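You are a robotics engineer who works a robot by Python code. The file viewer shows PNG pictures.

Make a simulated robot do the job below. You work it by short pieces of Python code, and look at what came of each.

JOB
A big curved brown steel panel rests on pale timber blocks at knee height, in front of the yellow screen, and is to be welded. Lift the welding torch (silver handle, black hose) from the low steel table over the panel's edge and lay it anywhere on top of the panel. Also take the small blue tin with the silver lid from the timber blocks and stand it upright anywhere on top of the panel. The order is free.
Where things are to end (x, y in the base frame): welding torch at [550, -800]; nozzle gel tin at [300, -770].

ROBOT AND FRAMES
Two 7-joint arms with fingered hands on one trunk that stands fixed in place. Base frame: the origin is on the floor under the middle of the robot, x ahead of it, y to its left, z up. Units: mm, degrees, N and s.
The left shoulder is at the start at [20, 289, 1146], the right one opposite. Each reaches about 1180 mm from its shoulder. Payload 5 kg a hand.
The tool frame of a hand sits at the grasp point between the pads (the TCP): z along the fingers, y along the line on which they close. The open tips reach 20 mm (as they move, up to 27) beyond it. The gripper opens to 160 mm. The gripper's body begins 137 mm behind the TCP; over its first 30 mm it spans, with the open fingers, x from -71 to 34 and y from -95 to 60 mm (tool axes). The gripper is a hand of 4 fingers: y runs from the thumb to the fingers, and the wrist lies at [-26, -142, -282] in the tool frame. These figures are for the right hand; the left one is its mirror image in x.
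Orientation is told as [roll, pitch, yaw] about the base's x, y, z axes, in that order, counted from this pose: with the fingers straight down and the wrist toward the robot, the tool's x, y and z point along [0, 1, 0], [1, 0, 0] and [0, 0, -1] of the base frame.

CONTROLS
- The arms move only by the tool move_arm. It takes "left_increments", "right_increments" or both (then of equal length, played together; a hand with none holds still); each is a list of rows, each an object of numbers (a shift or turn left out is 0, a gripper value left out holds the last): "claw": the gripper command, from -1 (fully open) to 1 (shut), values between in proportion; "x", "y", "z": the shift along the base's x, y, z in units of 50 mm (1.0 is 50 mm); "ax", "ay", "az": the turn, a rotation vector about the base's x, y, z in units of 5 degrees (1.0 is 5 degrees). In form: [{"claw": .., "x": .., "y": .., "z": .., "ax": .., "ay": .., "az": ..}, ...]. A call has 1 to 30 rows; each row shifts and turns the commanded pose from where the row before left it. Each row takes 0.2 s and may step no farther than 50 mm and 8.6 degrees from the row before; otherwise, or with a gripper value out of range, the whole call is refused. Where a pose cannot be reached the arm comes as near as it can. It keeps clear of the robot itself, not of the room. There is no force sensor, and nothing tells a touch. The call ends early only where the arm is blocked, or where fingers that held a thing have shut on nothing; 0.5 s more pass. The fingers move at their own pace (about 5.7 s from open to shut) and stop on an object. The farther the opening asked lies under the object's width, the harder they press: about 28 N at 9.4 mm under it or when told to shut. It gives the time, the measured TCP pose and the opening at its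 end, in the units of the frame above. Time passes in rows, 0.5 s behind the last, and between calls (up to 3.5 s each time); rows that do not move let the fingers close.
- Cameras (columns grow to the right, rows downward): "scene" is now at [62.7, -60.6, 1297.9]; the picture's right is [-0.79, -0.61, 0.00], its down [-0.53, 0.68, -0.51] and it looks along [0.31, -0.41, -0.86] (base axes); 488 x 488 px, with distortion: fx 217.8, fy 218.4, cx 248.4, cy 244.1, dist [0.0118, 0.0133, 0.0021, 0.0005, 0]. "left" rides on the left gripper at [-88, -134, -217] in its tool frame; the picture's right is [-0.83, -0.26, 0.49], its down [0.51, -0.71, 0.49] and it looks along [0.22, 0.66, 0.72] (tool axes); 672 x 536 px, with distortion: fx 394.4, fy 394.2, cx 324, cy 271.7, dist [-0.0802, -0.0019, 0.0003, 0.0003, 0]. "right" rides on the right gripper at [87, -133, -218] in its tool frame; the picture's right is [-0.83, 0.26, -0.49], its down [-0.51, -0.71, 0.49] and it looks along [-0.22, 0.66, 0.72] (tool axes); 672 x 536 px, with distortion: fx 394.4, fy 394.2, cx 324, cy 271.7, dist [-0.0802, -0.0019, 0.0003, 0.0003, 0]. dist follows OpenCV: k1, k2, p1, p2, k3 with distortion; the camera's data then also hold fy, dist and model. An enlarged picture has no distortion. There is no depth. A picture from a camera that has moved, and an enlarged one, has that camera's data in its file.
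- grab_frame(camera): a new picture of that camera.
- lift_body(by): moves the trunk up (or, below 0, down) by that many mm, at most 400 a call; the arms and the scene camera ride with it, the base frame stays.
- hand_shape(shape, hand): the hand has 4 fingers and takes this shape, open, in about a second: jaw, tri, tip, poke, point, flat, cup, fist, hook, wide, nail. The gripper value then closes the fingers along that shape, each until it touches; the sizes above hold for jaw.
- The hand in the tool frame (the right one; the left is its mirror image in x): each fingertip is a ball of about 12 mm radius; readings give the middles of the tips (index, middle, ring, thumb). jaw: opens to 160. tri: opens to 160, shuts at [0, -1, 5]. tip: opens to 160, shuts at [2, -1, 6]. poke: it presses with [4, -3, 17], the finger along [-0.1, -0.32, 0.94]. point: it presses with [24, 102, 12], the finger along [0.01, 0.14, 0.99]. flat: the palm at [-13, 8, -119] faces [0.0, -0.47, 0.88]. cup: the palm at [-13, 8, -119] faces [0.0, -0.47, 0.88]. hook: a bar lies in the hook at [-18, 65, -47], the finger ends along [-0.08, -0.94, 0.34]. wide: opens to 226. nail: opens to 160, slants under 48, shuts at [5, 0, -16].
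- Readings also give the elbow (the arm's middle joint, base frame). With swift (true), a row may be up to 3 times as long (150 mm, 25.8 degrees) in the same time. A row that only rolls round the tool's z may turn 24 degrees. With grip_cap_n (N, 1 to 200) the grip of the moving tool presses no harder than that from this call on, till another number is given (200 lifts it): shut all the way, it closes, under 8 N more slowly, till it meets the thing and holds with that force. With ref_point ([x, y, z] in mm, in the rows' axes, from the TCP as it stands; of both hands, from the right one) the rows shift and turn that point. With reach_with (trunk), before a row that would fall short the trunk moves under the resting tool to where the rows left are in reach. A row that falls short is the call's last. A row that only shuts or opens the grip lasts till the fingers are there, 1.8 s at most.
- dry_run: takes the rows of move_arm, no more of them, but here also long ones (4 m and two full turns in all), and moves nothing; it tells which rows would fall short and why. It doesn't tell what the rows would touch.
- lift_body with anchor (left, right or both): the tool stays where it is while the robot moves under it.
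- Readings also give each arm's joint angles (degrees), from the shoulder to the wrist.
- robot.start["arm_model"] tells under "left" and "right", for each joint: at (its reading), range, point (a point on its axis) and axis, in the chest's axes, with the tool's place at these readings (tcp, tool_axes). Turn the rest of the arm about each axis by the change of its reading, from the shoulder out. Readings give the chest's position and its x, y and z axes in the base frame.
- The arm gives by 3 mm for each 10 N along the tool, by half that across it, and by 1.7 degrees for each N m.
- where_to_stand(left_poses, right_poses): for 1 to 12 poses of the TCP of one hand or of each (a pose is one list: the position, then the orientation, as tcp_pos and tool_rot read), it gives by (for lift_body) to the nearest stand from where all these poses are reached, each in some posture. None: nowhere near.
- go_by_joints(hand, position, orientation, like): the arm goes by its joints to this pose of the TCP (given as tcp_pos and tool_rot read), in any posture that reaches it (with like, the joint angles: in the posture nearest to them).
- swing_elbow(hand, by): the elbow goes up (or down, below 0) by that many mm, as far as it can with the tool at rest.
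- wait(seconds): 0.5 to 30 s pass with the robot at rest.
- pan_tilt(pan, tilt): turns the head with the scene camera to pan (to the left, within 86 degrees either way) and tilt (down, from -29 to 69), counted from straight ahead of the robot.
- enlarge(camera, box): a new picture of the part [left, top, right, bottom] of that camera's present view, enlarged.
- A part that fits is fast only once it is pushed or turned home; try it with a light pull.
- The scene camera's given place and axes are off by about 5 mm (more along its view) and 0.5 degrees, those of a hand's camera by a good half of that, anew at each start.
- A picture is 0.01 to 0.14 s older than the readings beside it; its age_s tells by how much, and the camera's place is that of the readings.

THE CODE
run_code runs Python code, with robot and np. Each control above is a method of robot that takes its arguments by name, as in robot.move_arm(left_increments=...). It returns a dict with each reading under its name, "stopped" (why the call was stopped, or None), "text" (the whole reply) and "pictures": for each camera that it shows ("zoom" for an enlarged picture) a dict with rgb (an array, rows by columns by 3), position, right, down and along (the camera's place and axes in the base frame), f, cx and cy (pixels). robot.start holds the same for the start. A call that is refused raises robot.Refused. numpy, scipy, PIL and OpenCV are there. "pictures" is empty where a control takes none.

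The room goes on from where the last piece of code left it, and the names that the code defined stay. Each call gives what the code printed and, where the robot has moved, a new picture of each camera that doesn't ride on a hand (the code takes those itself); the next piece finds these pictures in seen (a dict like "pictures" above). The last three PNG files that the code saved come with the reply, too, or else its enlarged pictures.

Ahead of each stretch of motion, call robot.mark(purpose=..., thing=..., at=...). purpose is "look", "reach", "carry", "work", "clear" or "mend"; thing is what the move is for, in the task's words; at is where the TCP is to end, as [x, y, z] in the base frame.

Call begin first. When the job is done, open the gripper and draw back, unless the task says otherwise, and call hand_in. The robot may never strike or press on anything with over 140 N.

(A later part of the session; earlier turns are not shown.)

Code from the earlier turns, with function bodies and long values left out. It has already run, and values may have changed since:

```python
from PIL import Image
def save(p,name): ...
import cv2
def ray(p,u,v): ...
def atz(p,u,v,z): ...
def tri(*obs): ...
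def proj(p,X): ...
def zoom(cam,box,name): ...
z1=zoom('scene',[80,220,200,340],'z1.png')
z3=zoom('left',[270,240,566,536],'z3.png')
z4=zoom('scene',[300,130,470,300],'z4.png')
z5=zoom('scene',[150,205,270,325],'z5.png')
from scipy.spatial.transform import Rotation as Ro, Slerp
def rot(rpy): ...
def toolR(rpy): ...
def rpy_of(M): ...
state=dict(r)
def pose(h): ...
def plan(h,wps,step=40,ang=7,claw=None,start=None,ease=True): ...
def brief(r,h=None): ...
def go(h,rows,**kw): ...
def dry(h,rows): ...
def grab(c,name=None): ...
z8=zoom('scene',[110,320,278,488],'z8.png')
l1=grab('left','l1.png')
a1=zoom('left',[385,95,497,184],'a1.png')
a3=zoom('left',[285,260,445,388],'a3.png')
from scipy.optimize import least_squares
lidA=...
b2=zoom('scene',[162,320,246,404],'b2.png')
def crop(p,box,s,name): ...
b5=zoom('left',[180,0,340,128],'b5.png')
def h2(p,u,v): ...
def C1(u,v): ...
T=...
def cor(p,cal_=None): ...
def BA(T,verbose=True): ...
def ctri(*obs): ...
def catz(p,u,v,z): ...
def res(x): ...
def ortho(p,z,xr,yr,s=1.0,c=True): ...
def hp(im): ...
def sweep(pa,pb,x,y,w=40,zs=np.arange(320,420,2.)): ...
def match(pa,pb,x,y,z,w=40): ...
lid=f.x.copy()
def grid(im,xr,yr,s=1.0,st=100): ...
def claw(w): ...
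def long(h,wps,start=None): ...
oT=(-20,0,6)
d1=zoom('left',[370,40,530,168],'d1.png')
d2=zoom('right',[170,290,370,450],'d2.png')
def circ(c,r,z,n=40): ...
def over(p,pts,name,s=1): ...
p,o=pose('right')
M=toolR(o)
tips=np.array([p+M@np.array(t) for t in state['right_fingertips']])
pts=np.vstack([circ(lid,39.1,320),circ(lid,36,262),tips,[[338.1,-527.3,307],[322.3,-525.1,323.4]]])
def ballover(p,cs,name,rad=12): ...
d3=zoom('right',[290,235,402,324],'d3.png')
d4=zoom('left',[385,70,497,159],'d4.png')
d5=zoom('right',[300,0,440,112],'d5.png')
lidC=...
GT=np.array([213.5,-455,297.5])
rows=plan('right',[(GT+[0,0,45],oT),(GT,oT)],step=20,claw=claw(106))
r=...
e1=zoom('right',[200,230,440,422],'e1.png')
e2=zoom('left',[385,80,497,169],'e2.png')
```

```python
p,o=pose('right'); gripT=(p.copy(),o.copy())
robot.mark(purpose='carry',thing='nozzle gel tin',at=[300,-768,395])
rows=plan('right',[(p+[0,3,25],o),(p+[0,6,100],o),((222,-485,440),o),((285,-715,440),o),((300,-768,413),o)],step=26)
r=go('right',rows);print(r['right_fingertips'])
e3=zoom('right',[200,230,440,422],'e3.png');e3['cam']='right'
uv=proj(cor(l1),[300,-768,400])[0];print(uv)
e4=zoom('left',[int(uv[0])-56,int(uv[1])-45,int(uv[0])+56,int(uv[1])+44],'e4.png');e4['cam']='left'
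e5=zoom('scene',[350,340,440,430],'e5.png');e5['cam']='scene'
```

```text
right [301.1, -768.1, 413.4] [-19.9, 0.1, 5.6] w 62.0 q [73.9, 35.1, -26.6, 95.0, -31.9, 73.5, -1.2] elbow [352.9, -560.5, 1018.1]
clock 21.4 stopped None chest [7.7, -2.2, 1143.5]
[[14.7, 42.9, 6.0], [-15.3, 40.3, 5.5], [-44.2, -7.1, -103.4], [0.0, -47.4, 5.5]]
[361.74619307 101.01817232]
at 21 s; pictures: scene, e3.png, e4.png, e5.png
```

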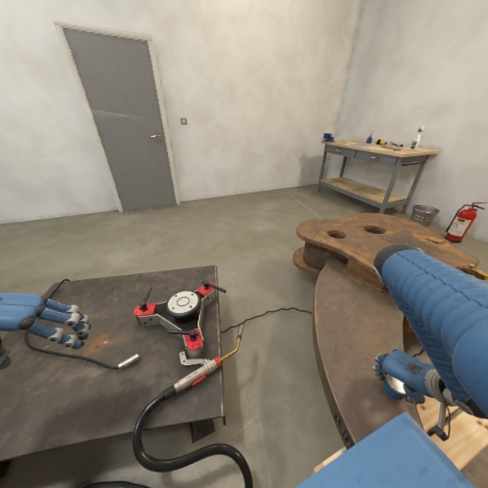

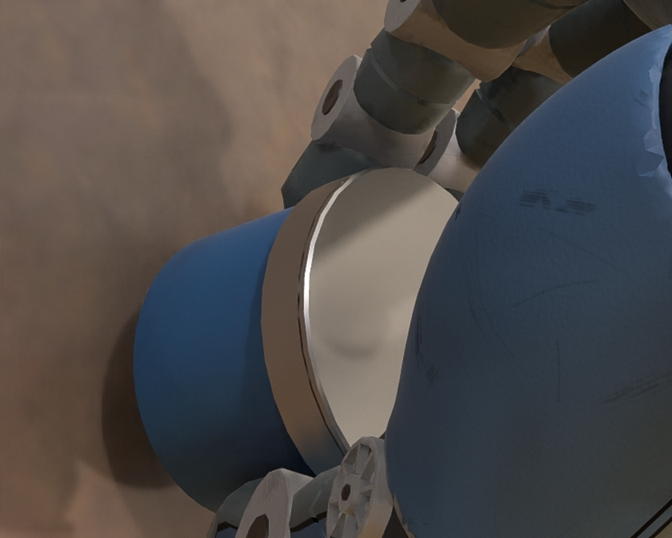

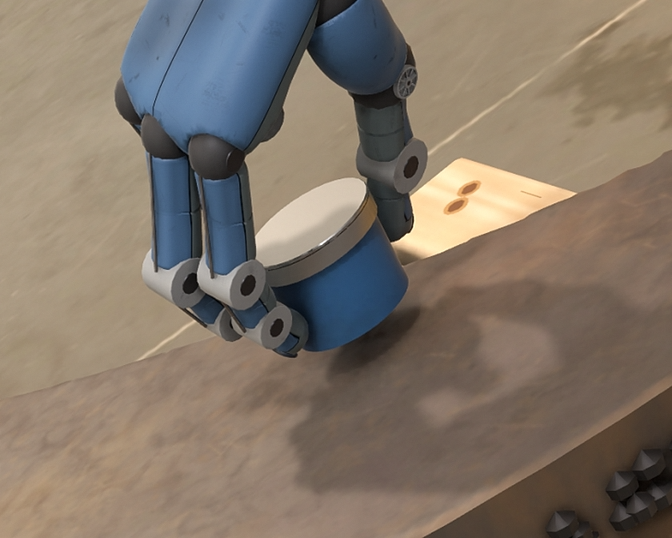

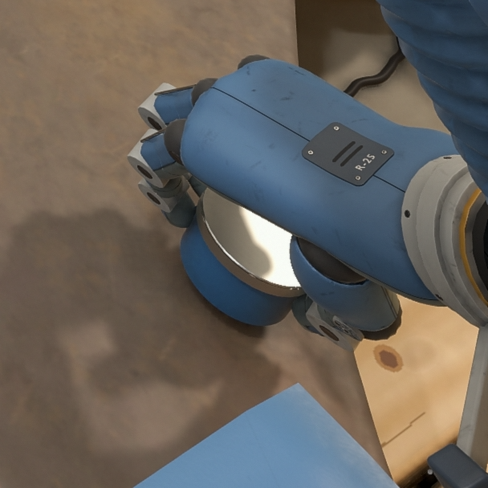

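```python
p,o=pose('right')
rows=plan('right',[((300.5,-768,392.5),gripT[1])],step=8)
r=go('right',rows);print(r['right_fingertips'])
box=[306,56,418,145]
e6=zoom('left',box,'e6.png');e6['cam']='left'
e7=zoom('right',[200,230,440,422],'e7.png');e7['cam']='right'
```

```text
right [299.8, -769.1, 393.9] [-19.9, 0.0, 5.6] w 60.9 q [71.0, 35.3, -24.4, 91.8, -31.0, 72.6, -1.1] elbow [346.5, -559.5, 998.5]
clock 22.5 stopped None chest [7.5, -2.0, 1143.6]
[[15.3, 42.5, 6.4], [-15.3, 40.3, 5.5], [-44.2, -7.1, -103.4], [0.1, -48.0, 5.2]]
at 23 s; pictures: scene, e6.png, e7.png
```

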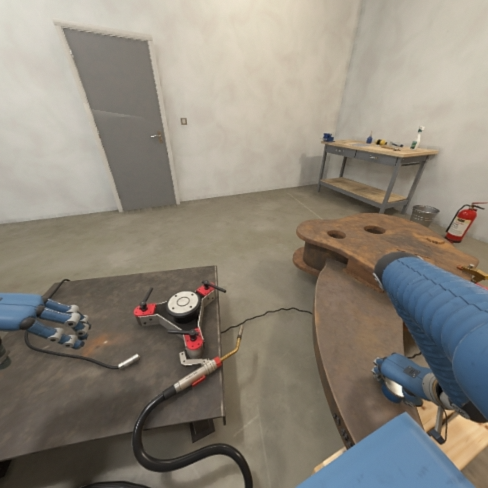

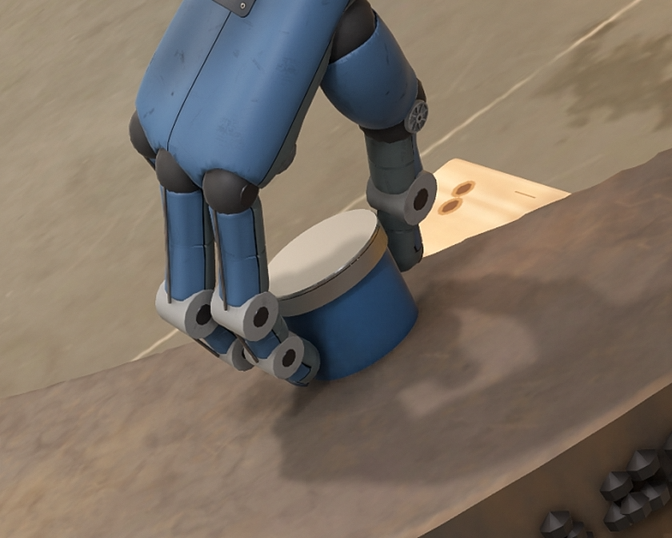

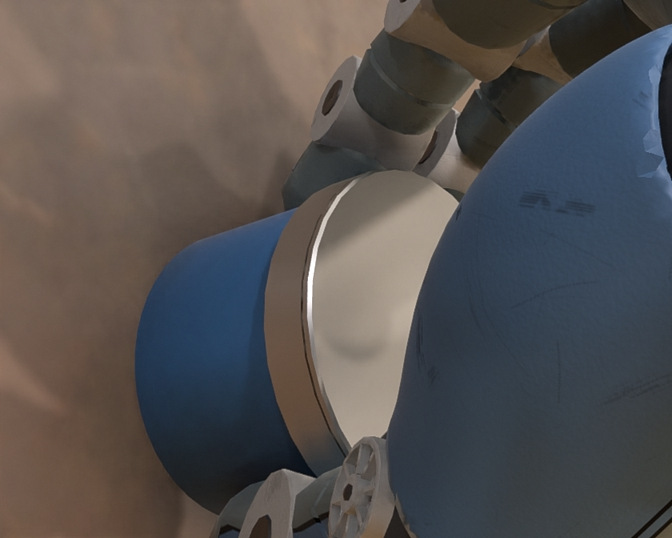

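```python
sil=[h2(b2,190,709),h2(b2,472,535),h2(b2,232,817),h2(b2,350,746),(a3,332,167),(a3,450,258),(a3,268,222),(a3,402,328),(z3,237,358),(z3,322,295),(z3,255,407),(z3,350,333)]
def cyl(x):
    A=np.array([x[0],0,x[1]]);d=np.array([x[2],-1,x[3]]);d/=np.linalg.norm(d);out=[]
    for p,u,v in sil:
        o,r_=ray(cor(p),u,v);n=np.cross(d,r_);n/=np.linalg.norm(n);out.append(abs(n@(A-o))-x[4])
    return out
f=least_squares(cyl,[682,322,.2,0,21]);print(f.x.round(3),np.round(f.fun,1))
A0=np.array([f.x[0],0,f.x[1]]);ax=np.array([f.x[2],-1,f.x[3]]);ax/=np.linalg.norm(ax)
ey=np.cross([0,0,1],ax);ey/=np.linalg.norm(ey);ez=np.cross(ax,ey);TM=np.stack([ax,ey,ez],1)
print('yaw',np.degrees(np.arctan2(ey[1],ey[0])))
def tl(X): return (TM.T@(np.array(X)-A0)).round(1)
for n in ('k1','k2','k3','k4','tip','r1','r3','lev1'): print(n,ctri(*T[n])[0],tl(ctri(*T[n])[0]))
for n,t in {'trig end':[h2(b2,358,746),(a3,415,203),(z3,288,393)],'trig front':[h2(b2,500,652),(a3,347,150),(z3,347,354)],'brk corner':[h2(b2,271,524),(a3,264,364),(z3,233,284)],'brk c2':[h2(b2,454,503),(a3,243,258),(z3,312,273)],'lever end':[h2(b2,68,140),(z1,22,161),(z5,119,66)]}.items():
    X,e=ctri(*t);print(n,X,e,tl(X))
for x,y in [(600,-50),(600,50),(760,80)]: print(sweep(z8,a3,x,y,30,np.arange(280,320,1.)),sweep(z8,l1,x,y,30,np.arange(280,320,1.)))
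print('lever end',catz(*h2(b2,68,140),428),tl(catz(*h2(b2,68,140),428)))
for n,(u,v) in {'ring1':(210,763),'silver end':(160,792),'sleeve end':(30,870),'collar':(497,587),'nut start':(620,510),'nut end':(672,478)}.items(): print(n,tl(catz(*h2(b2,u,v),A0[2])))
```

```text
[ 6.78739e+02  3.28441e+02  2.31000e-01 -6.50000e-02  1.97300e+01] [-0.   1.4 -0.2  0.8  1.7  0.1  2.   0.1 -0.7 -2.8 -1.3 -1.2]
yaw 12.990133548628021
k1 [820.4 -15.1 323.3] [ 46.8 134.6  -2.2]
k2 [779.4 -16.9 324.6] [39.3 94.3 -1.4]
k3 [ 730.3 -118.3  346. ] [125.5  23.6  25.6]
k4 [ 726.2 -101.6  347.2] [108.3  23.4  25.7]
tip [ 874.5 -350.3  303.8] [ 3.861e+02  1.120e+02 -2.000e-01]
r1 [793.8 -66.9 387. ] [87.2 97.1 64.2]
r3 [833.5 -49.8 386.3] [ 79.5 139.6  63. ]
lev1 [833.  -79.9 438.8] [105.3 132.4 117.3]
trig end [656.5 -33.6 333.1] [0.7, 1.9, 1.2] [ 27.4 -29.2   6.4]
trig front [667.  -89.9 333.6] [2.1, 0.9, 1.6] [ 84.5 -31.6  10.5]
brk corner [761.2 -17.8 321.8] [0.9, 0.3, 0.6] [36.2 76.3 -4.4]
brk c2 [743.  -87.8 316.5] [1.1, 1.5, 2.6] [100.6  42.9  -5.6]
lever end [882.5  26.3 435.2] [0.4, 1.2, 1.4] [ 13.4 204.5 107.8]
(297.0, 0.74) (298.0, 0.79)
(299.0, 0.23) (298.0, 0.85)
(291.0, 0.22) (300.0, 0.97)
lever end [889.10766584  27.18148791 428.        ] [ 14.5 211.1 100.7]
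ring1 [-17.7   0.8  -1.1]
silver end [-36.1   2.   -2.3]
sleeve end [-82.8   4.3  -5.3]
collar [96.9 -3.6  6.1]
nut start [150.6  -5.1   9.6]
nut end [174.   -5.9  11. ]
at 23 s; pictures: none, as the robot has not moved
```

```python
g1=zoom('left',[318,275,430,364],'g1.png');g1['cam']='left'
g2=zoom('scene',[155,330,237,412],'g2.png');g2['cam']='scene'
def cylpts(p,rad,ss):
    q=cor(p);out=[]
    for s in ss:
        c=A0+ax*s;n=np.cross(ax,c-q['position']);n/=np.linalg.norm(n);out+=[c+rad*n,c-rad*n]
    return np.array(out)
over(g1,cylpts(g1,f.x[4],np.arange(-80,171,10)),'g1.png',2);over(g2,cylpts(g2,f.x[4],np.arange(-80,171,10)),'g2.png',2);over(z3,cylpts(z3,f.x[4],np.arange(-80,171,10)),'g3.png',2)
```

```text
at 23 s; pictures: g1.png, g2.png, g3.png
```

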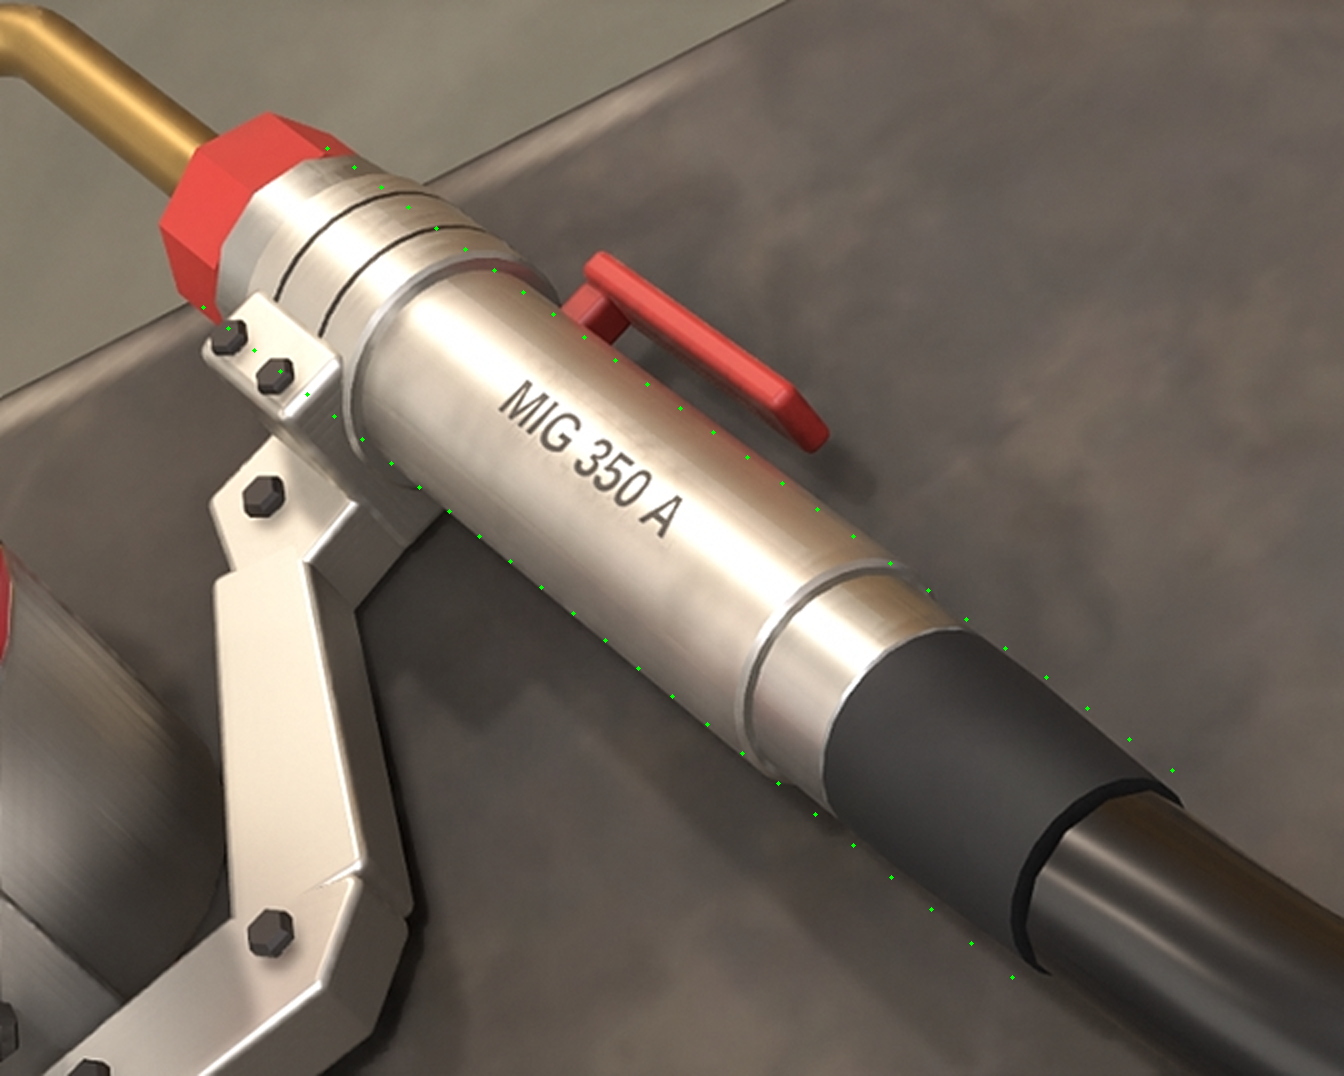

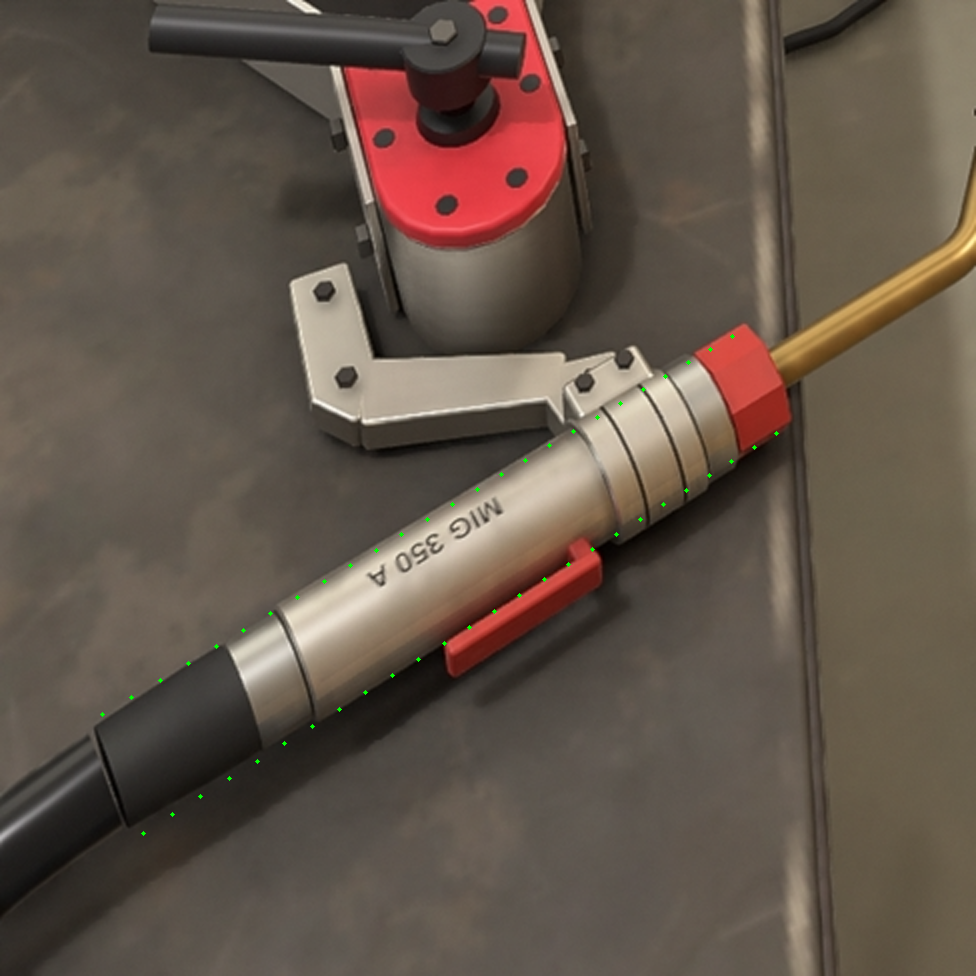

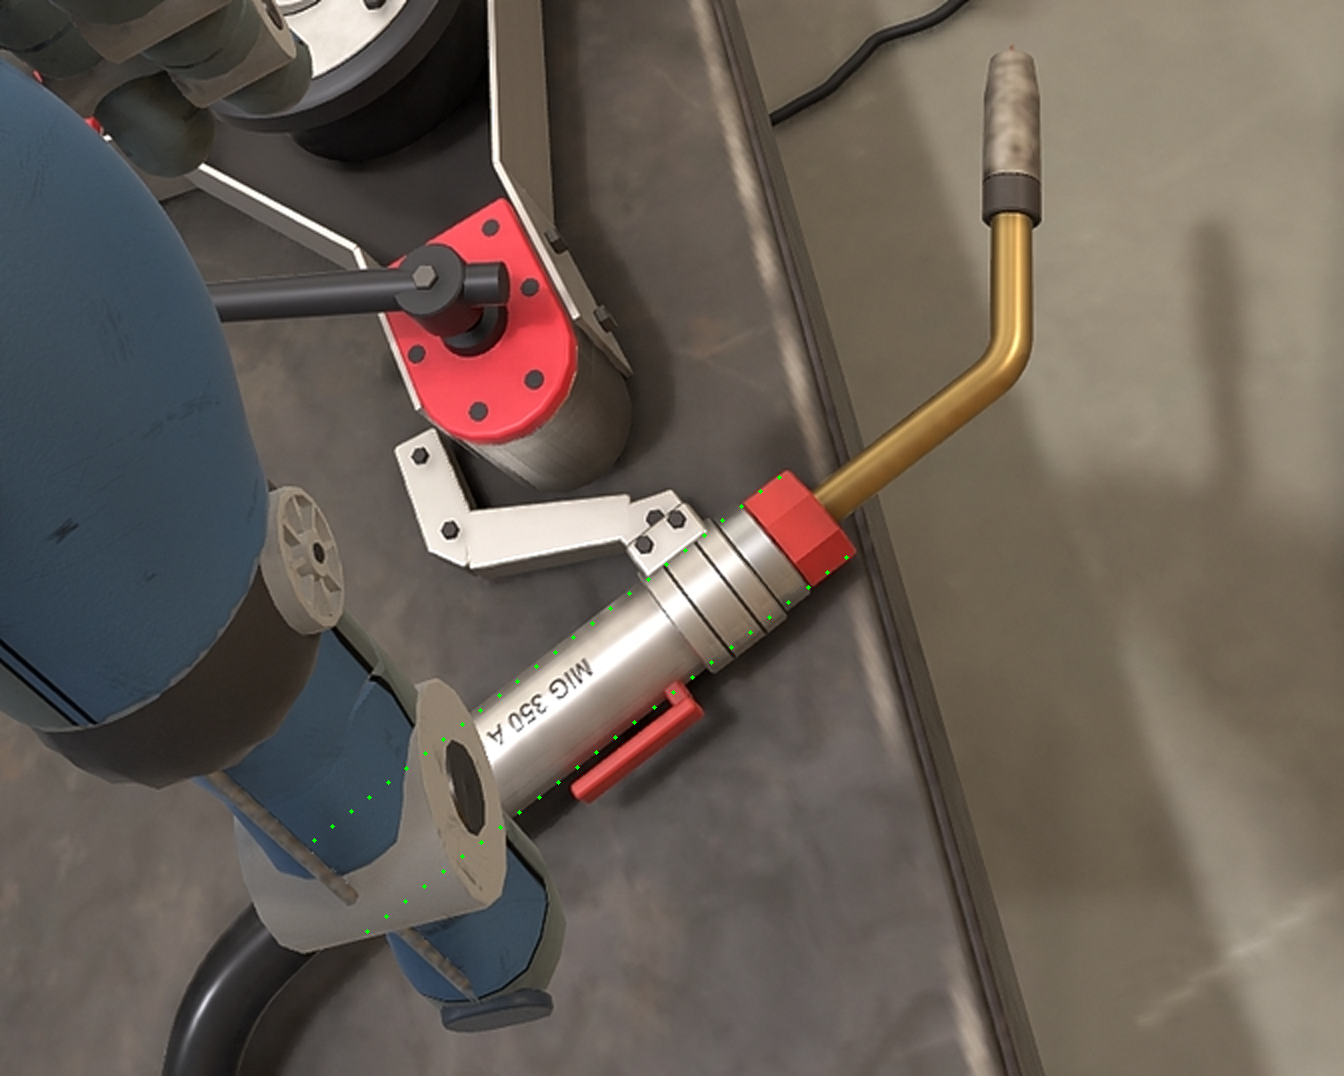

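```python
sil=[h2(g1,545,293),h2(g1,700,402),h2(g1,890,560),h2(g1,385,458),h2(g1,600,632),h2(g1,750,758),h2(g2,275,610),h2(g2,560,431),h2(g2,315,719),h2(g2,440,645),h2(g2,608,540),h2(z3,478,708),h2(z3,640,586),h2(z3,508,816),h2(z3,700,668)]
f=least_squares(cyl,[682,322,.2,0,21]);print(f.x.round(3),np.round(f.fun,1))
A0=np.array([f.x[0],0,f.x[1]]);ax=np.array([f.x[2],-1,f.x[3]]);ax/=np.linalg.norm(ax);Rh=f.x[4]
ey=np.cross([0,0,1],ax);ey/=np.linalg.norm(ey);ez=np.cross(ax,ey);TM=np.stack([ax,ey,ez],1)
print('yaw',np.degrees(np.arctan2(ey[1],ey[0])))
for n in ('k1','k2','k3','k4','tip','r1','r3','lev1'): print(n,ctri(*T[n])[0],tl(ctri(*T[n])[0]))
for X in ([656.5,-33.6,333.1],[667,-89.9,333.6],[761.2,-17.8,321.8],[743,-87.8,316.5]): print(tl(X))
# hose and big casting
s3=grab('scene');s3['cam']='scene'
print('hose',[ctri(a,b) for a,b in [((z8,155,231),(l1,407,346)),((z8,85,330),(l1,455,370))]])
for z in (460,480,500,520): print(z,[catz(z4,u,v,z).round() for u,v in [(130,22),(300,140),(380,172),(470,180)]],[catz(b5,u,v,z).round() for u,v in [(360,370),(300,480),(230,535)]])
```

```text
[ 6.78490e+02  3.30889e+02  2.22000e-01 -4.80000e-02  2.00170e+01] [ 0.3  1.5 -0.5  1.1 -0.  -0.2 -1.2  1.1 -0.7  0.7  1.   0.2 -1.  -1.2
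 -1. ]
yaw 12.531052719730116
k1 [820.4 -15.1 323.3] [ 45.8 135.3  -5.4]
k2 [779.4 -16.9 324.6] [38.6 94.8 -4.5]
k3 [ 730.3 -118.3  346. ] [125.9  24.9  21.1]
k4 [ 726.2 -101.6  347.2] [108.6  24.5  21.5]
tip [ 874.5 -350.3  303.8] [385.3 115.3  -8.9]
r1 [793.8 -66.9 387. ] [87.6 98.  60.3]
r3 [833.5 -49.8 386.3] [ 79.5 140.5  59.2]
lev1 [833.  -79.9 438.8] [106.3 133.5 113.1]
[ 27.9 -28.8   3.5]
[ 85.  -30.7   6.7]
[35.7 76.9 -7.4]
[100.3  43.9  -9.7]
hose [(array([658.8,  80.5, 340.7]), [4.2, 4.2]), (array([604.2, 169.7, 314.5]), [20.9, 20.9])]
460 [array([ 1181., -1156.,   460.]), array([  707., -1228.,   460.]), array([  579., -1305.,   460.]), array([  500., -1447.,   460.])] [array([  480., -1496.,   460.]), array([  624., -1288.,   460.]), array([  725., -1295.,   460.])]
480 [array([ 1155., -1130.,   480.]), array([  692., -1199.,   480.]), array([  567., -1274.,   480.]), array([  490., -1413.,   480.])] [array([  487., -1412.,   480.]), array([  624., -1212.,   480.]), array([  722., -1220.,   480.])]
500 [array([ 1129., -1103.,   500.]), array([  677., -1171.,   500.]), array([  555., -1244.,   500.]), array([  481., -1380.,   500.])] [array([  494., -1327.,   500.]), array([  625., -1137.,   500.]), array([  718., -1144.,   500.])]
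520 [array([ 1103., -1076.,   520.]), array([  662., -1142.,   520.]), array([  544., -1213.,   520.]), array([  471., -1346.,   520.])] [array([  501., -1243.,   520.]), array([  626., -1061.,   520.]), array([  715., -1068.,   520.])]
at 23 s; pictures: none, as the robot has not moved
```

```python
p,o=pose('right')
robot.mark(purpose='clear',thing='nozzle gel tin',at=[305,-745,490])
rows=[{'claw':claw(106)}]+plan('right',[(p+[0,5,50],o),((305,-745,490),(-16,0,6))],step=25,claw=claw(106))
r=go('right',rows,grip_cap_n=200)
r=robot.hand_shape(shape='jaw',hand='right'); state.update(r); brief(r,'right'); print(r['right_fingertips'])
e8=zoom('left',box,'e8.png');e8['cam']='left'
oG=(7,0,12.5); GG=A0+ax*5+[0,0,-1.5];print(GG)
rowsA=plan('right',[((560,-260,520),(2,0,11)),(GG+[-25,-15,150],oG),(GG+[-8,0,70],oG)],claw=claw(62))
dry('right',rowsA)
```

```text
right [305.2, -742.9, 487.6] [-16.1, 0.0, 6.4] w 107.2 q [84.7, 33.9, -34.9, 105.5, -39.2, 76.4, 1.5] elbow [377.0, -554.6, 1086.3]
clock 25.5 stopped None chest [7.7, -1.9, 1143.5]
right [305.2, -742.9, 487.4] [-16.1, -0.1, 6.4] w 157.2 q [84.6, 34.0, -34.9, 105.4, -39.3, 76.5, 1.6] elbow [376.8, -554.1, 1082.3]
clock 26.4 stopped None chest [7.8, -2.0, 1143.5]
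[[11.2, 87.8, 6.6], [-18.8, 92.3, 6.8], [-49.7, 79.0, 3.3], [0.0, -93.2, 3.2]]
[679.57339055  -4.87543783 329.15289711]
24 every row is in reach
right fingertips at the last pose, as now bent (base frame): [[755.0, 25.0, 395.0], [765.0, -3.0, 390.0], [759.0, -36.0, 391.0], [581.0, -25.0, 396.0]]
at 26 s; pictures: scene, e8.png
```

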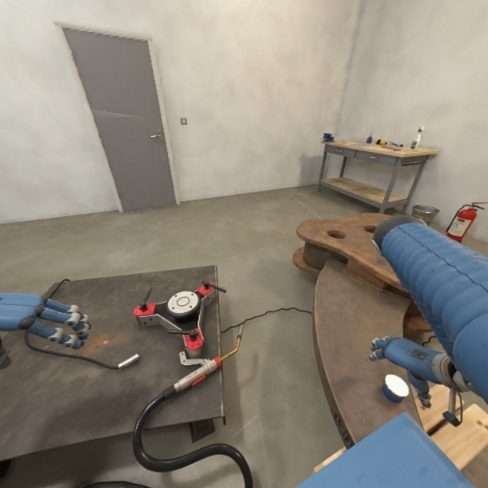

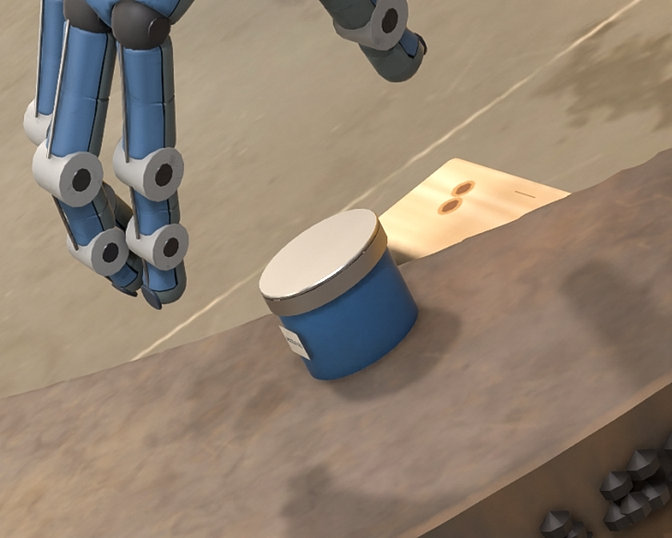

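```python
robot.mark(purpose='reach',thing='welding torch',at=GG.round().tolist())
r=go('right',rowsA);print(r['right_fingertips'])
p,o=pose('right');M=toolR(o);tips=np.array([p+M@np.array(t) for t in state['right_fingertips']])
h1=zoom('right',[90,200,510,536],'h1.png');h1['cam']='right'
h3=zoom('left',[270,225,450,369],'h3.png');h3['cam']='left'
h4=zoom('scene',[150,300,260,410],'h4.png');h4['cam']='scene'
over(h1,np.vstack([cylpts(h1,Rh,np.arange(-30,100,10)),[[656.5,-33.6,333.1]],ctri(*T['k2'])[0],ctri(*T['k1'])[0]]),'h1.png',2)
```

```text
right [671.5, -4.9, 398.1] [6.7, 0.0, 12.5] w 61.1 q [85.7, -13.5, 8.2, 75.7, 4.5, 27.5, -5.2] elbow [450.2, -180.1, 1073.3]
clock 32.6 stopped None chest [9.0, 2.7, 1143.8]
[[9.5, 43.5, 6.0], [-18.9, 42.5, 6.1], [-47.7, 43.7, 0.3], [0.3, -45.3, 5.2]]
at 33 s; pictures: scene, h3.png, h4.png, h1.png
```

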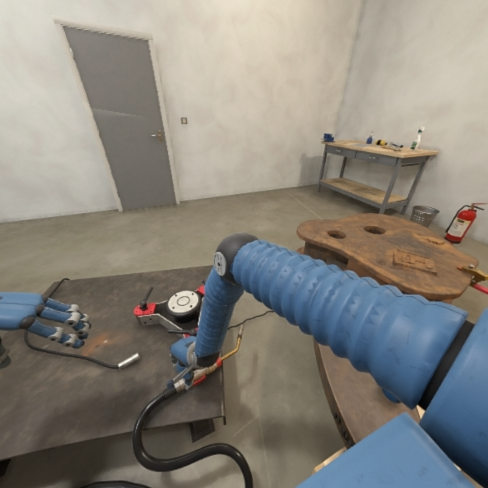

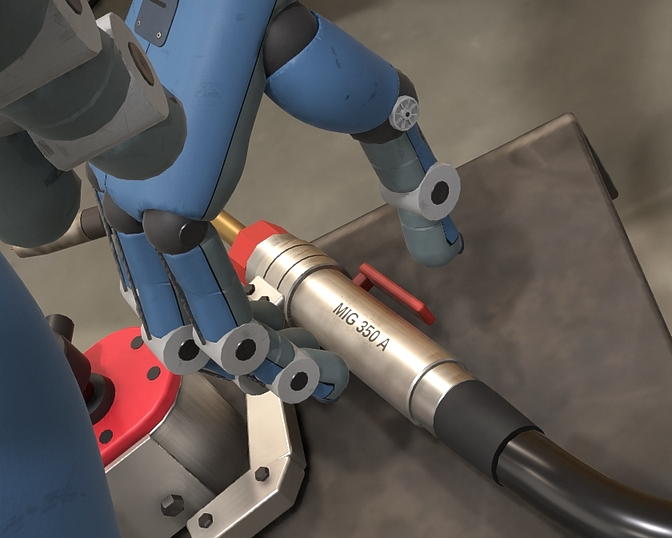

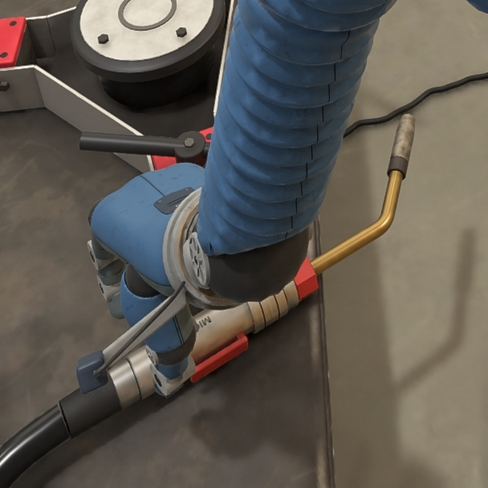

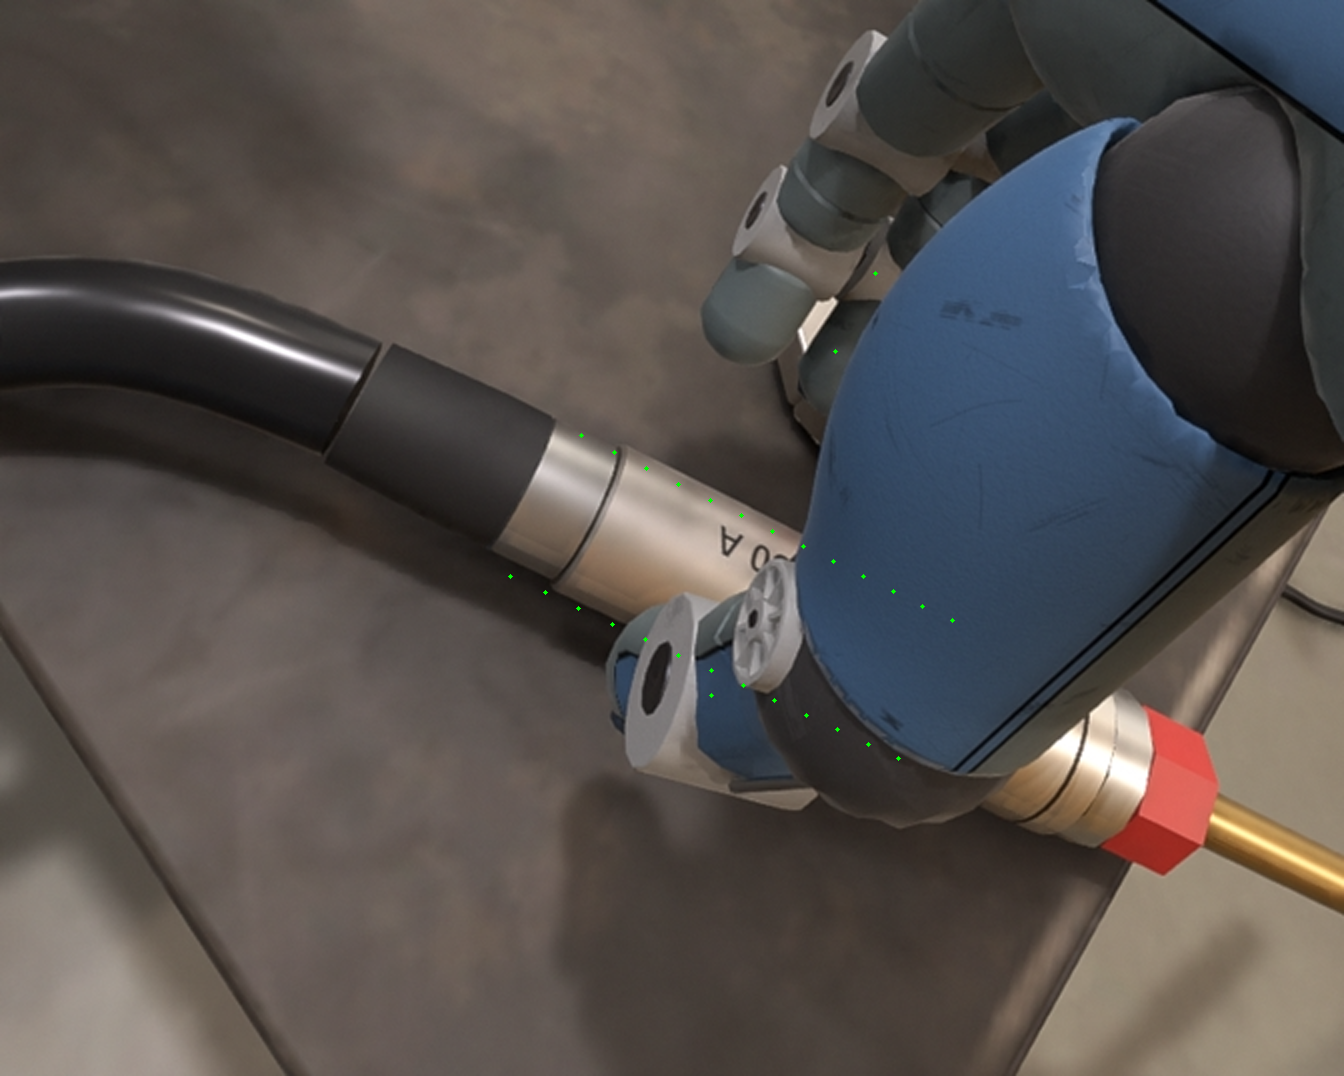

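```python
for n,t in {'idxDIP':[(h3,298,381),h2(h1,756,210)],'idxPIP':[(h3,245,349),h2(h1,839,84)],'thumbIP':[(h3,440,192),h2(h1,656,678)],'A':[(h3,384,346),h2(h1,731,541),h2(g2,377,575)]}.items():
    X,e=ctri(*t);print(n,X,(M.T@(X-p)).round(1),e)
print('A left+scene',ctri((h3,384,346),h2(g2,377,575)),'right at z',[catz(*h2(h1,731,541),z).round(1) for z in (348,351,354)])
print('thumb proj',proj(cor(h3),tips).round())
print('magnet outline',[tl(catz(*h2(b2,u,v),386)) for u,v in [(275,250),(290,305),(320,335),(365,345),(420,332),(460,295),(470,250)]])
print('bracket inner',[tl(catz(*h2(b2,u,v),320)) for u,v in [(225,503),(271,524),(360,514),(454,503)]])
ballover(h3,tips,'h3.png')
```

```text
idxDIP [721.6  30.6 418.7] [ 26.1  56.6 -17.7] [1.0, 1.0]
idxPIP [729.2  32.  459. ] [ 30.5  64.3 -57.7] [1.0, 1.0]
thumbIP [612.1  -4.3 427.9] [ 16.8 -57.9 -28. ] [0.7, 0.7]
A [683.  -15.  351.4] [-17.7   9.   44.9] [1.4, 1.8, 0.7]
A left+scene (array([682.4, -15.1, 350.4]), [0.6, 0.6]) right at z [array([687. , -15.8, 348. ]), array([685.3, -15.3, 351. ]), array([683.6, -14.9, 354. ])]
thumb proj [[324. 374.]
 [297. 348.]
 [264. 321.]
 [435. 240.]]
magnet outline [array([ 72.6, 144.9,  58.6]), array([ 67.7, 117.6,  58.4]), array([72.2, 98.1, 58.6]), array([85. , 83.5, 59.2]), array([105.3,  75.9,  60.2]), array([125.5,  81.4,  61.1]), array([138. ,  97.8,  61.7])]
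bracket inner [array([25.2, 97. , -9.7]), array([36.9, 78. , -9.2]), array([67.5, 60.9, -7.7]), array([100.2,  42.9,  -6.2])]
at 33 s; pictures: h3.png
```

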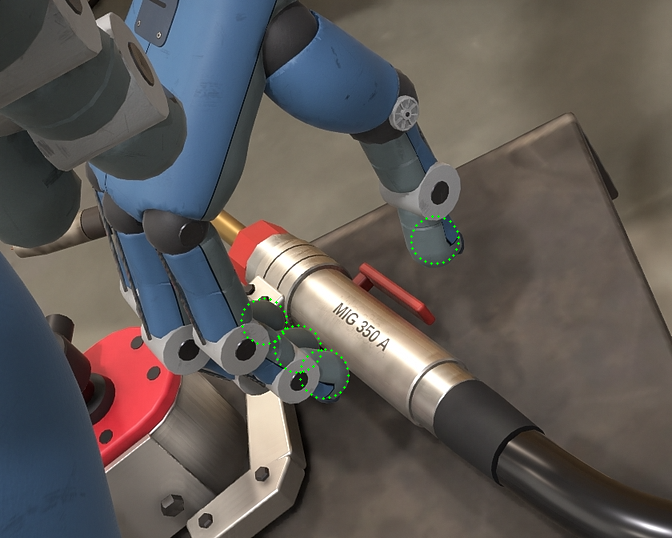

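```python
GG=A0+ax*3+[1,0,-1]
rows=plan('right',[(GG+[-1,0,35],oG),(GG,oG)],step=18)
r=go('right',rows);print(r['right_fingertips'])
if r['stopped'] is None and np.linalg.norm(np.array(r['right_tcp_pos'])-GG)<4:
    r=go('right',[{'claw':1.0}]);print(r['right_fingertips'])
i1=zoom('right',[90,200,510,536],'i1.png');i1['cam']='right'
i2=zoom('left',[270,245,450,389],'i2.png');i2['cam']='left'
i3=zoom('scene',[150,300,260,410],'i3.png');i3['cam']='scene'
```

```text
right [680.4, -2.2, 333.0] [7.1, 0.1, 12.6] w 61.1 q [75.4, -12.8, 6.9, 61.7, 2.8, 23.4, -5.7] elbow [432.0, -186.1, 1002.3]
clock 34.2 stopped None chest [9.0, 2.7, 1143.8]
[[9.5, 43.5, 6.0], [-18.9, 42.5, 6.1], [-47.7, 43.7, 0.3], [0.3, -45.3, 5.2]]
right [680.1, -2.2, 332.7] [7.0, 0.0, 12.8] w 31.3 q [75.3, -12.8, 7.0, 61.7, 2.5, 23.5, -5.8] elbow [432.0, -186.1, 1002.3]
clock 36.6 stopped None chest [9.0, 2.6, 1143.7]
[[10.7, 27.6, 5.9], [-18.8, 27.6, 6.4], [-48.1, 27.8, 1.4], [0.1, -31.0, 5.1]]
at 37 s; pictures: scene, i1.png, i2.png, i3.png
```

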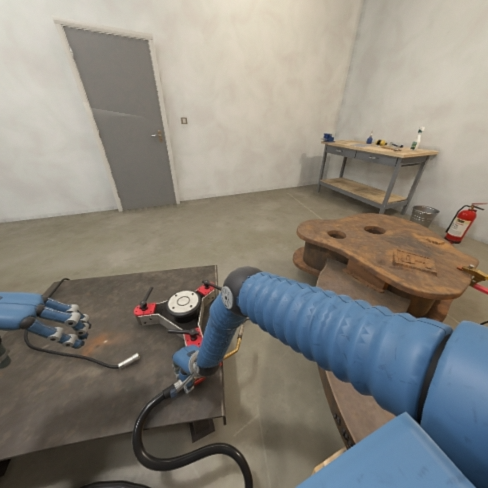

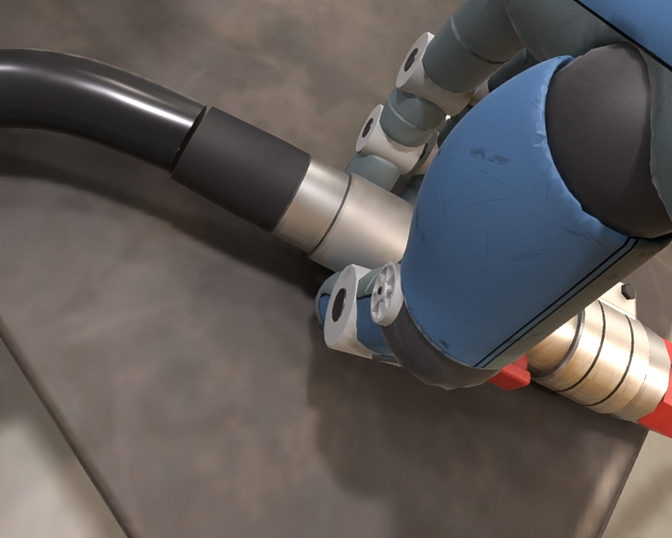

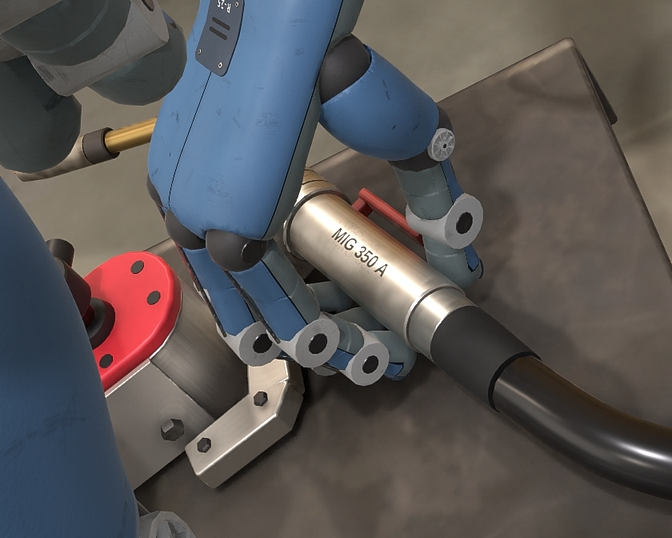

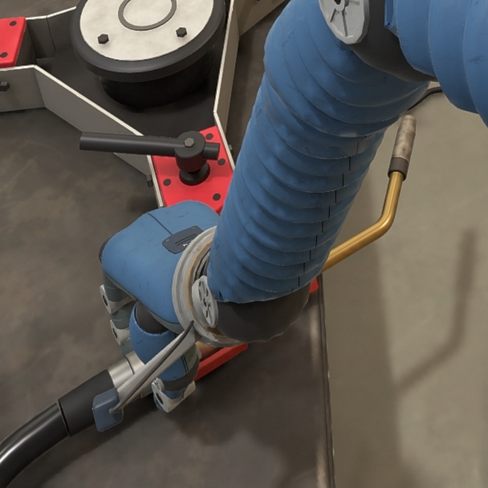

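```python
p,o=pose('right');gripG=(p.copy(),o.copy())
robot.mark(purpose='carry',thing='welding torch',at=[537,-742,392])
rows=plan('right',[(p+[-2,2,25],o),(p+[-20,4,80],o)],step=14)
r=go('right',rows);print(r['right_fingertips'])
j1=zoom('right',[90,200,510,536],'j1.png');j1['cam']='right'
j2=zoom('left',[250,180,560,428],'j2.png');j2['cam']='left'
j3=zoom('scene',[150,300,260,410],'j3.png');j3['cam']='scene'
```

```text
right [658.6, 0.3, 412.4] [7.3, -0.3, 12.9] w 28.9 q [87.6, -13.4, 9.0, 79.6, 3.9, 30.0, -4.7] elbow [451.0, -179.9, 1091.6]
clock 38.5 stopped None chest [11.4, 3.0, 1142.5]
[[11.3, 26.3, 6.4], [-18.7, 29.5, 7.3], [-47.8, 24.2, 0.8], [-1.1, -30.8, 5.4]]
at 38 s; pictures: scene, j1.png, j2.png, j3.png
```

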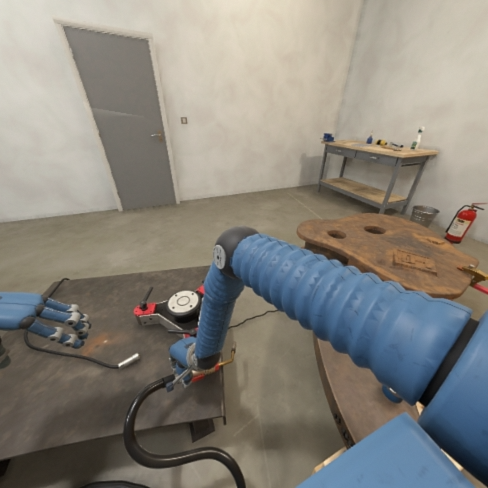

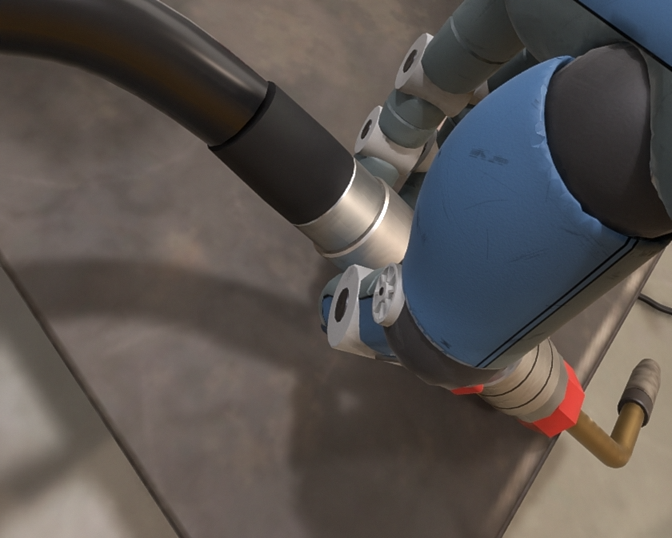

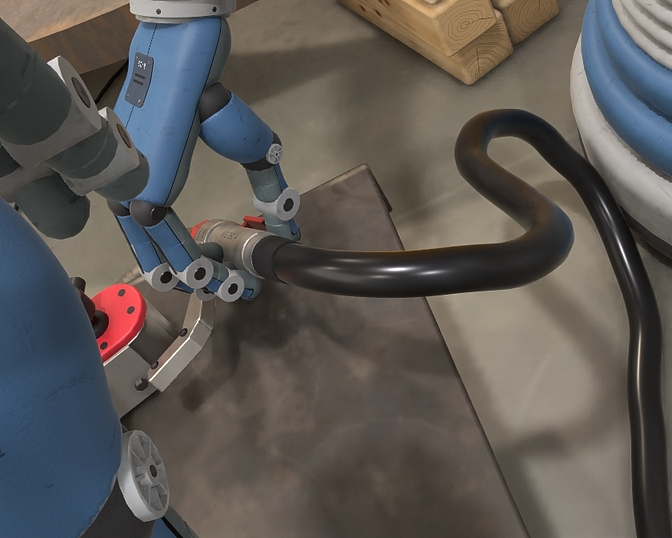

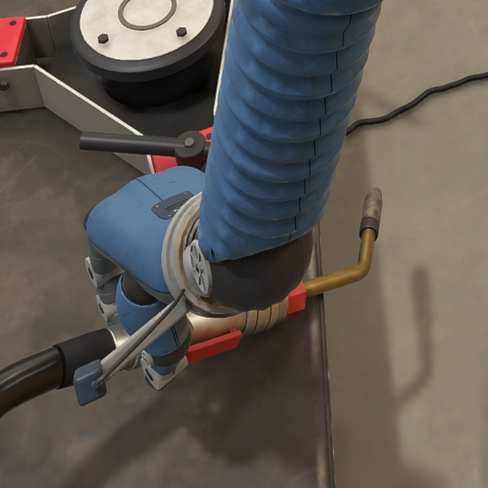

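```python
for n,t in {'tip':[(j1,648,361),(j3,376,188)],'nozzle base':[(j1,633,410),(j3,369,232)],'bend':[(j1,615,455),(j3,363,270)],'neck start':[(j1,573,418),(j3,303,290)],'sleeve end':[(j1,241,113),(j3,63,367),(j2,282,262)]}.items(): print(n,ctri(*t))
j4=zoom('left',[290,260,430,372],'j4.png');j4['cam']='left'
j5=grab('right','j5.png');j5['cam']='right'
```

```text
tip (array([ 856.2, -296.7,  207.7]), [1.0, 1.0])
nozzle base (array([ 776.5, -259.1,  249.4]), [0.2, 0.2])
bend (array([ 721. , -232. ,  275.4]), [0.5, 0.5])
neck start (array([ 687.9, -156.2,  340.1]), [0.2, 0.2])
sleeve end (array([642.6,  67.6, 454.6]), [5.1, 5.3, 4.5])
at 38 s; pictures: j4.png, j5.png
```

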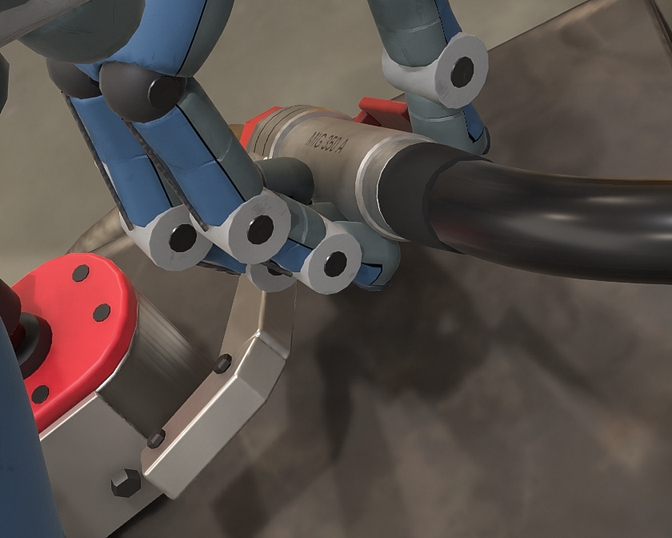

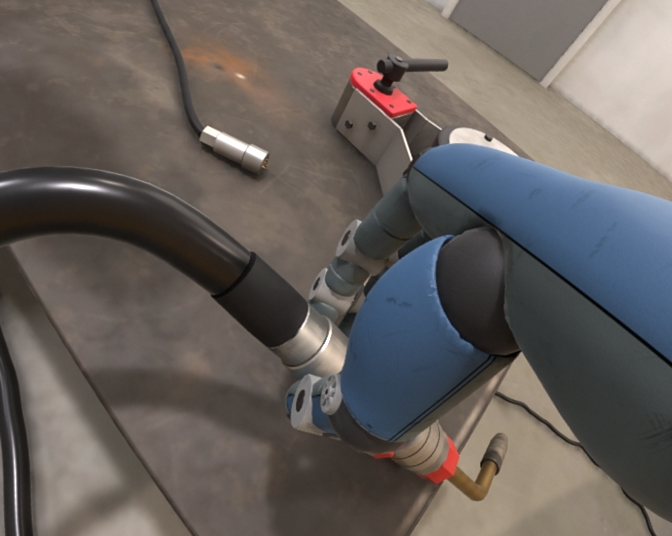

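```python
k1=zoom('right',[400,390,530,494],'k1.png');k1['cam']='right'
k2=zoom('scene',[172,325,254,407],'k2.png');k2['cam']='scene'
Image.fromarray(k2['rgb']).resize((976,976),Image.LANCZOS).save('k2.png')
model={'k1':tl(ctri(*T['k1'])[0]),'k2':tl(ctri(*T['k2'])[0]),'tip':tl(ctri(*T['tip'])[0]),'A':tl([682.4,-15.1,350.4]),'tf':np.array([85,-30.7,6.7])}
obs=[('k1',j4,154,437),('k2',j4,221,363),('tip',j1,650,358),('tip',j3,376,187),('A',j4,345,146),('tf',j4,363,98)]
def fitpose(obs,x0=None):
    def f(x):
        Rm=Ro.from_rotvec(x[:3]).as_matrix()@TM;out=[]
        for n,p,u,v in obs:
            o,d=ray(cor(p),u,v);w=Rm@model[n]+x[3:]-o;out+=list(w-d*(w@d))
        return out
    s=least_squares(f,x0 if x0 is not None else [0.4,0,0,658,0,412]);return Ro.from_rotvec(s.x[:3]).as_matrix()@TM,s.x[3:],np.abs(s.fun).max()
Rm,t,e=fitpose(obs);print(Rm.round(3),t.round(1),e,'pitch',np.degrees(np.arcsin(Rm[2,0])),'roll',np.degrees(np.arcsin(Rm[2,1])))
for n,q in {'nut low':(174,0,-23),'clamp low':(130,55,-28),'neck at edge':(200,0,-7),'neck2':(215,0,-7),'brk end':(58,145,-28)}.items(): print(n,(Rm@np.array(q)+t).round(1))
print('table edge',[catz(*h2(g2,u,v),299).round() for u,v in [(778,100),(797,450),(820,850)]])
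print('clamp',[tl(ctri(*t)[0]) for t in ([h2(g1,262,497),h2(z3,655,517)],[h2(g1,283,416),h2(z3,628,541),h2(g2,564,385)],[h2(g1,203,347),h2(z3,686,504),h2(g2,636,347)],[h2(g1,211,500),h2(z3,672,491)])])
# give of the arm: thumb disc seen against readings
for nm,(pp,oo),ob in (('before',gripG,(i2,463,222)),('after',pose('right'),(j4,461,71))):
    X=pp+toolR(oo)@np.array([16.8,-48,-27]);o_,d=ray(cor(ob[0]),ob[1],ob[2]);w=X-o_;print(nm,(d*(w@d)-w).round(1))
for nm,(pp,oo),ob in (('before',gripG,(i2,443,145)),('after',pose('right'),(j2,275,154))):
    X=pp+toolR(oo)@np.array([22,-50,-80]);o_,d=ray(cor(ob[0]),ob[1],ob[2]);w=X-o_;print(nm,(d*(w@d)-w).round(1))
```

```text
[[ 0.227  0.959  0.171]
 [-0.851  0.281 -0.443]
 [-0.473 -0.045  0.88 ]] [658.7  -3.5 407.9] 1.8759931769894251 pitch -28.23039084531508 roll -2.567601697517068
nut low [ 694.3 -141.4  305.4]
clamp low [736.1 -86.3 319.3]
neck at edge [ 702.9 -170.6  307.2]
neck2 [ 706.3 -183.4  300.1]
brk end [8.061e+02 3.000e-01 3.493e+02]
table edge [array([ 850., -216.,  299.]), array([ 695., -175.,  299.]), array([ 557., -140.,  299.])]
clamp [array([118. ,  41.4,  -6.1]), array([103.2,  30.1,  17.6]), array([132.8,  28.8,  16.7]), array([131. ,  47.6,  -9.5])]
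before [ 2.7  0.4 -0.4]
after [ 4.4  0.1 -0.4]
before [-10.4   1.1  -0.6]
after [-8.7  1.2 -0.5]
at 38 s; pictures: k1.png, k2.png
```

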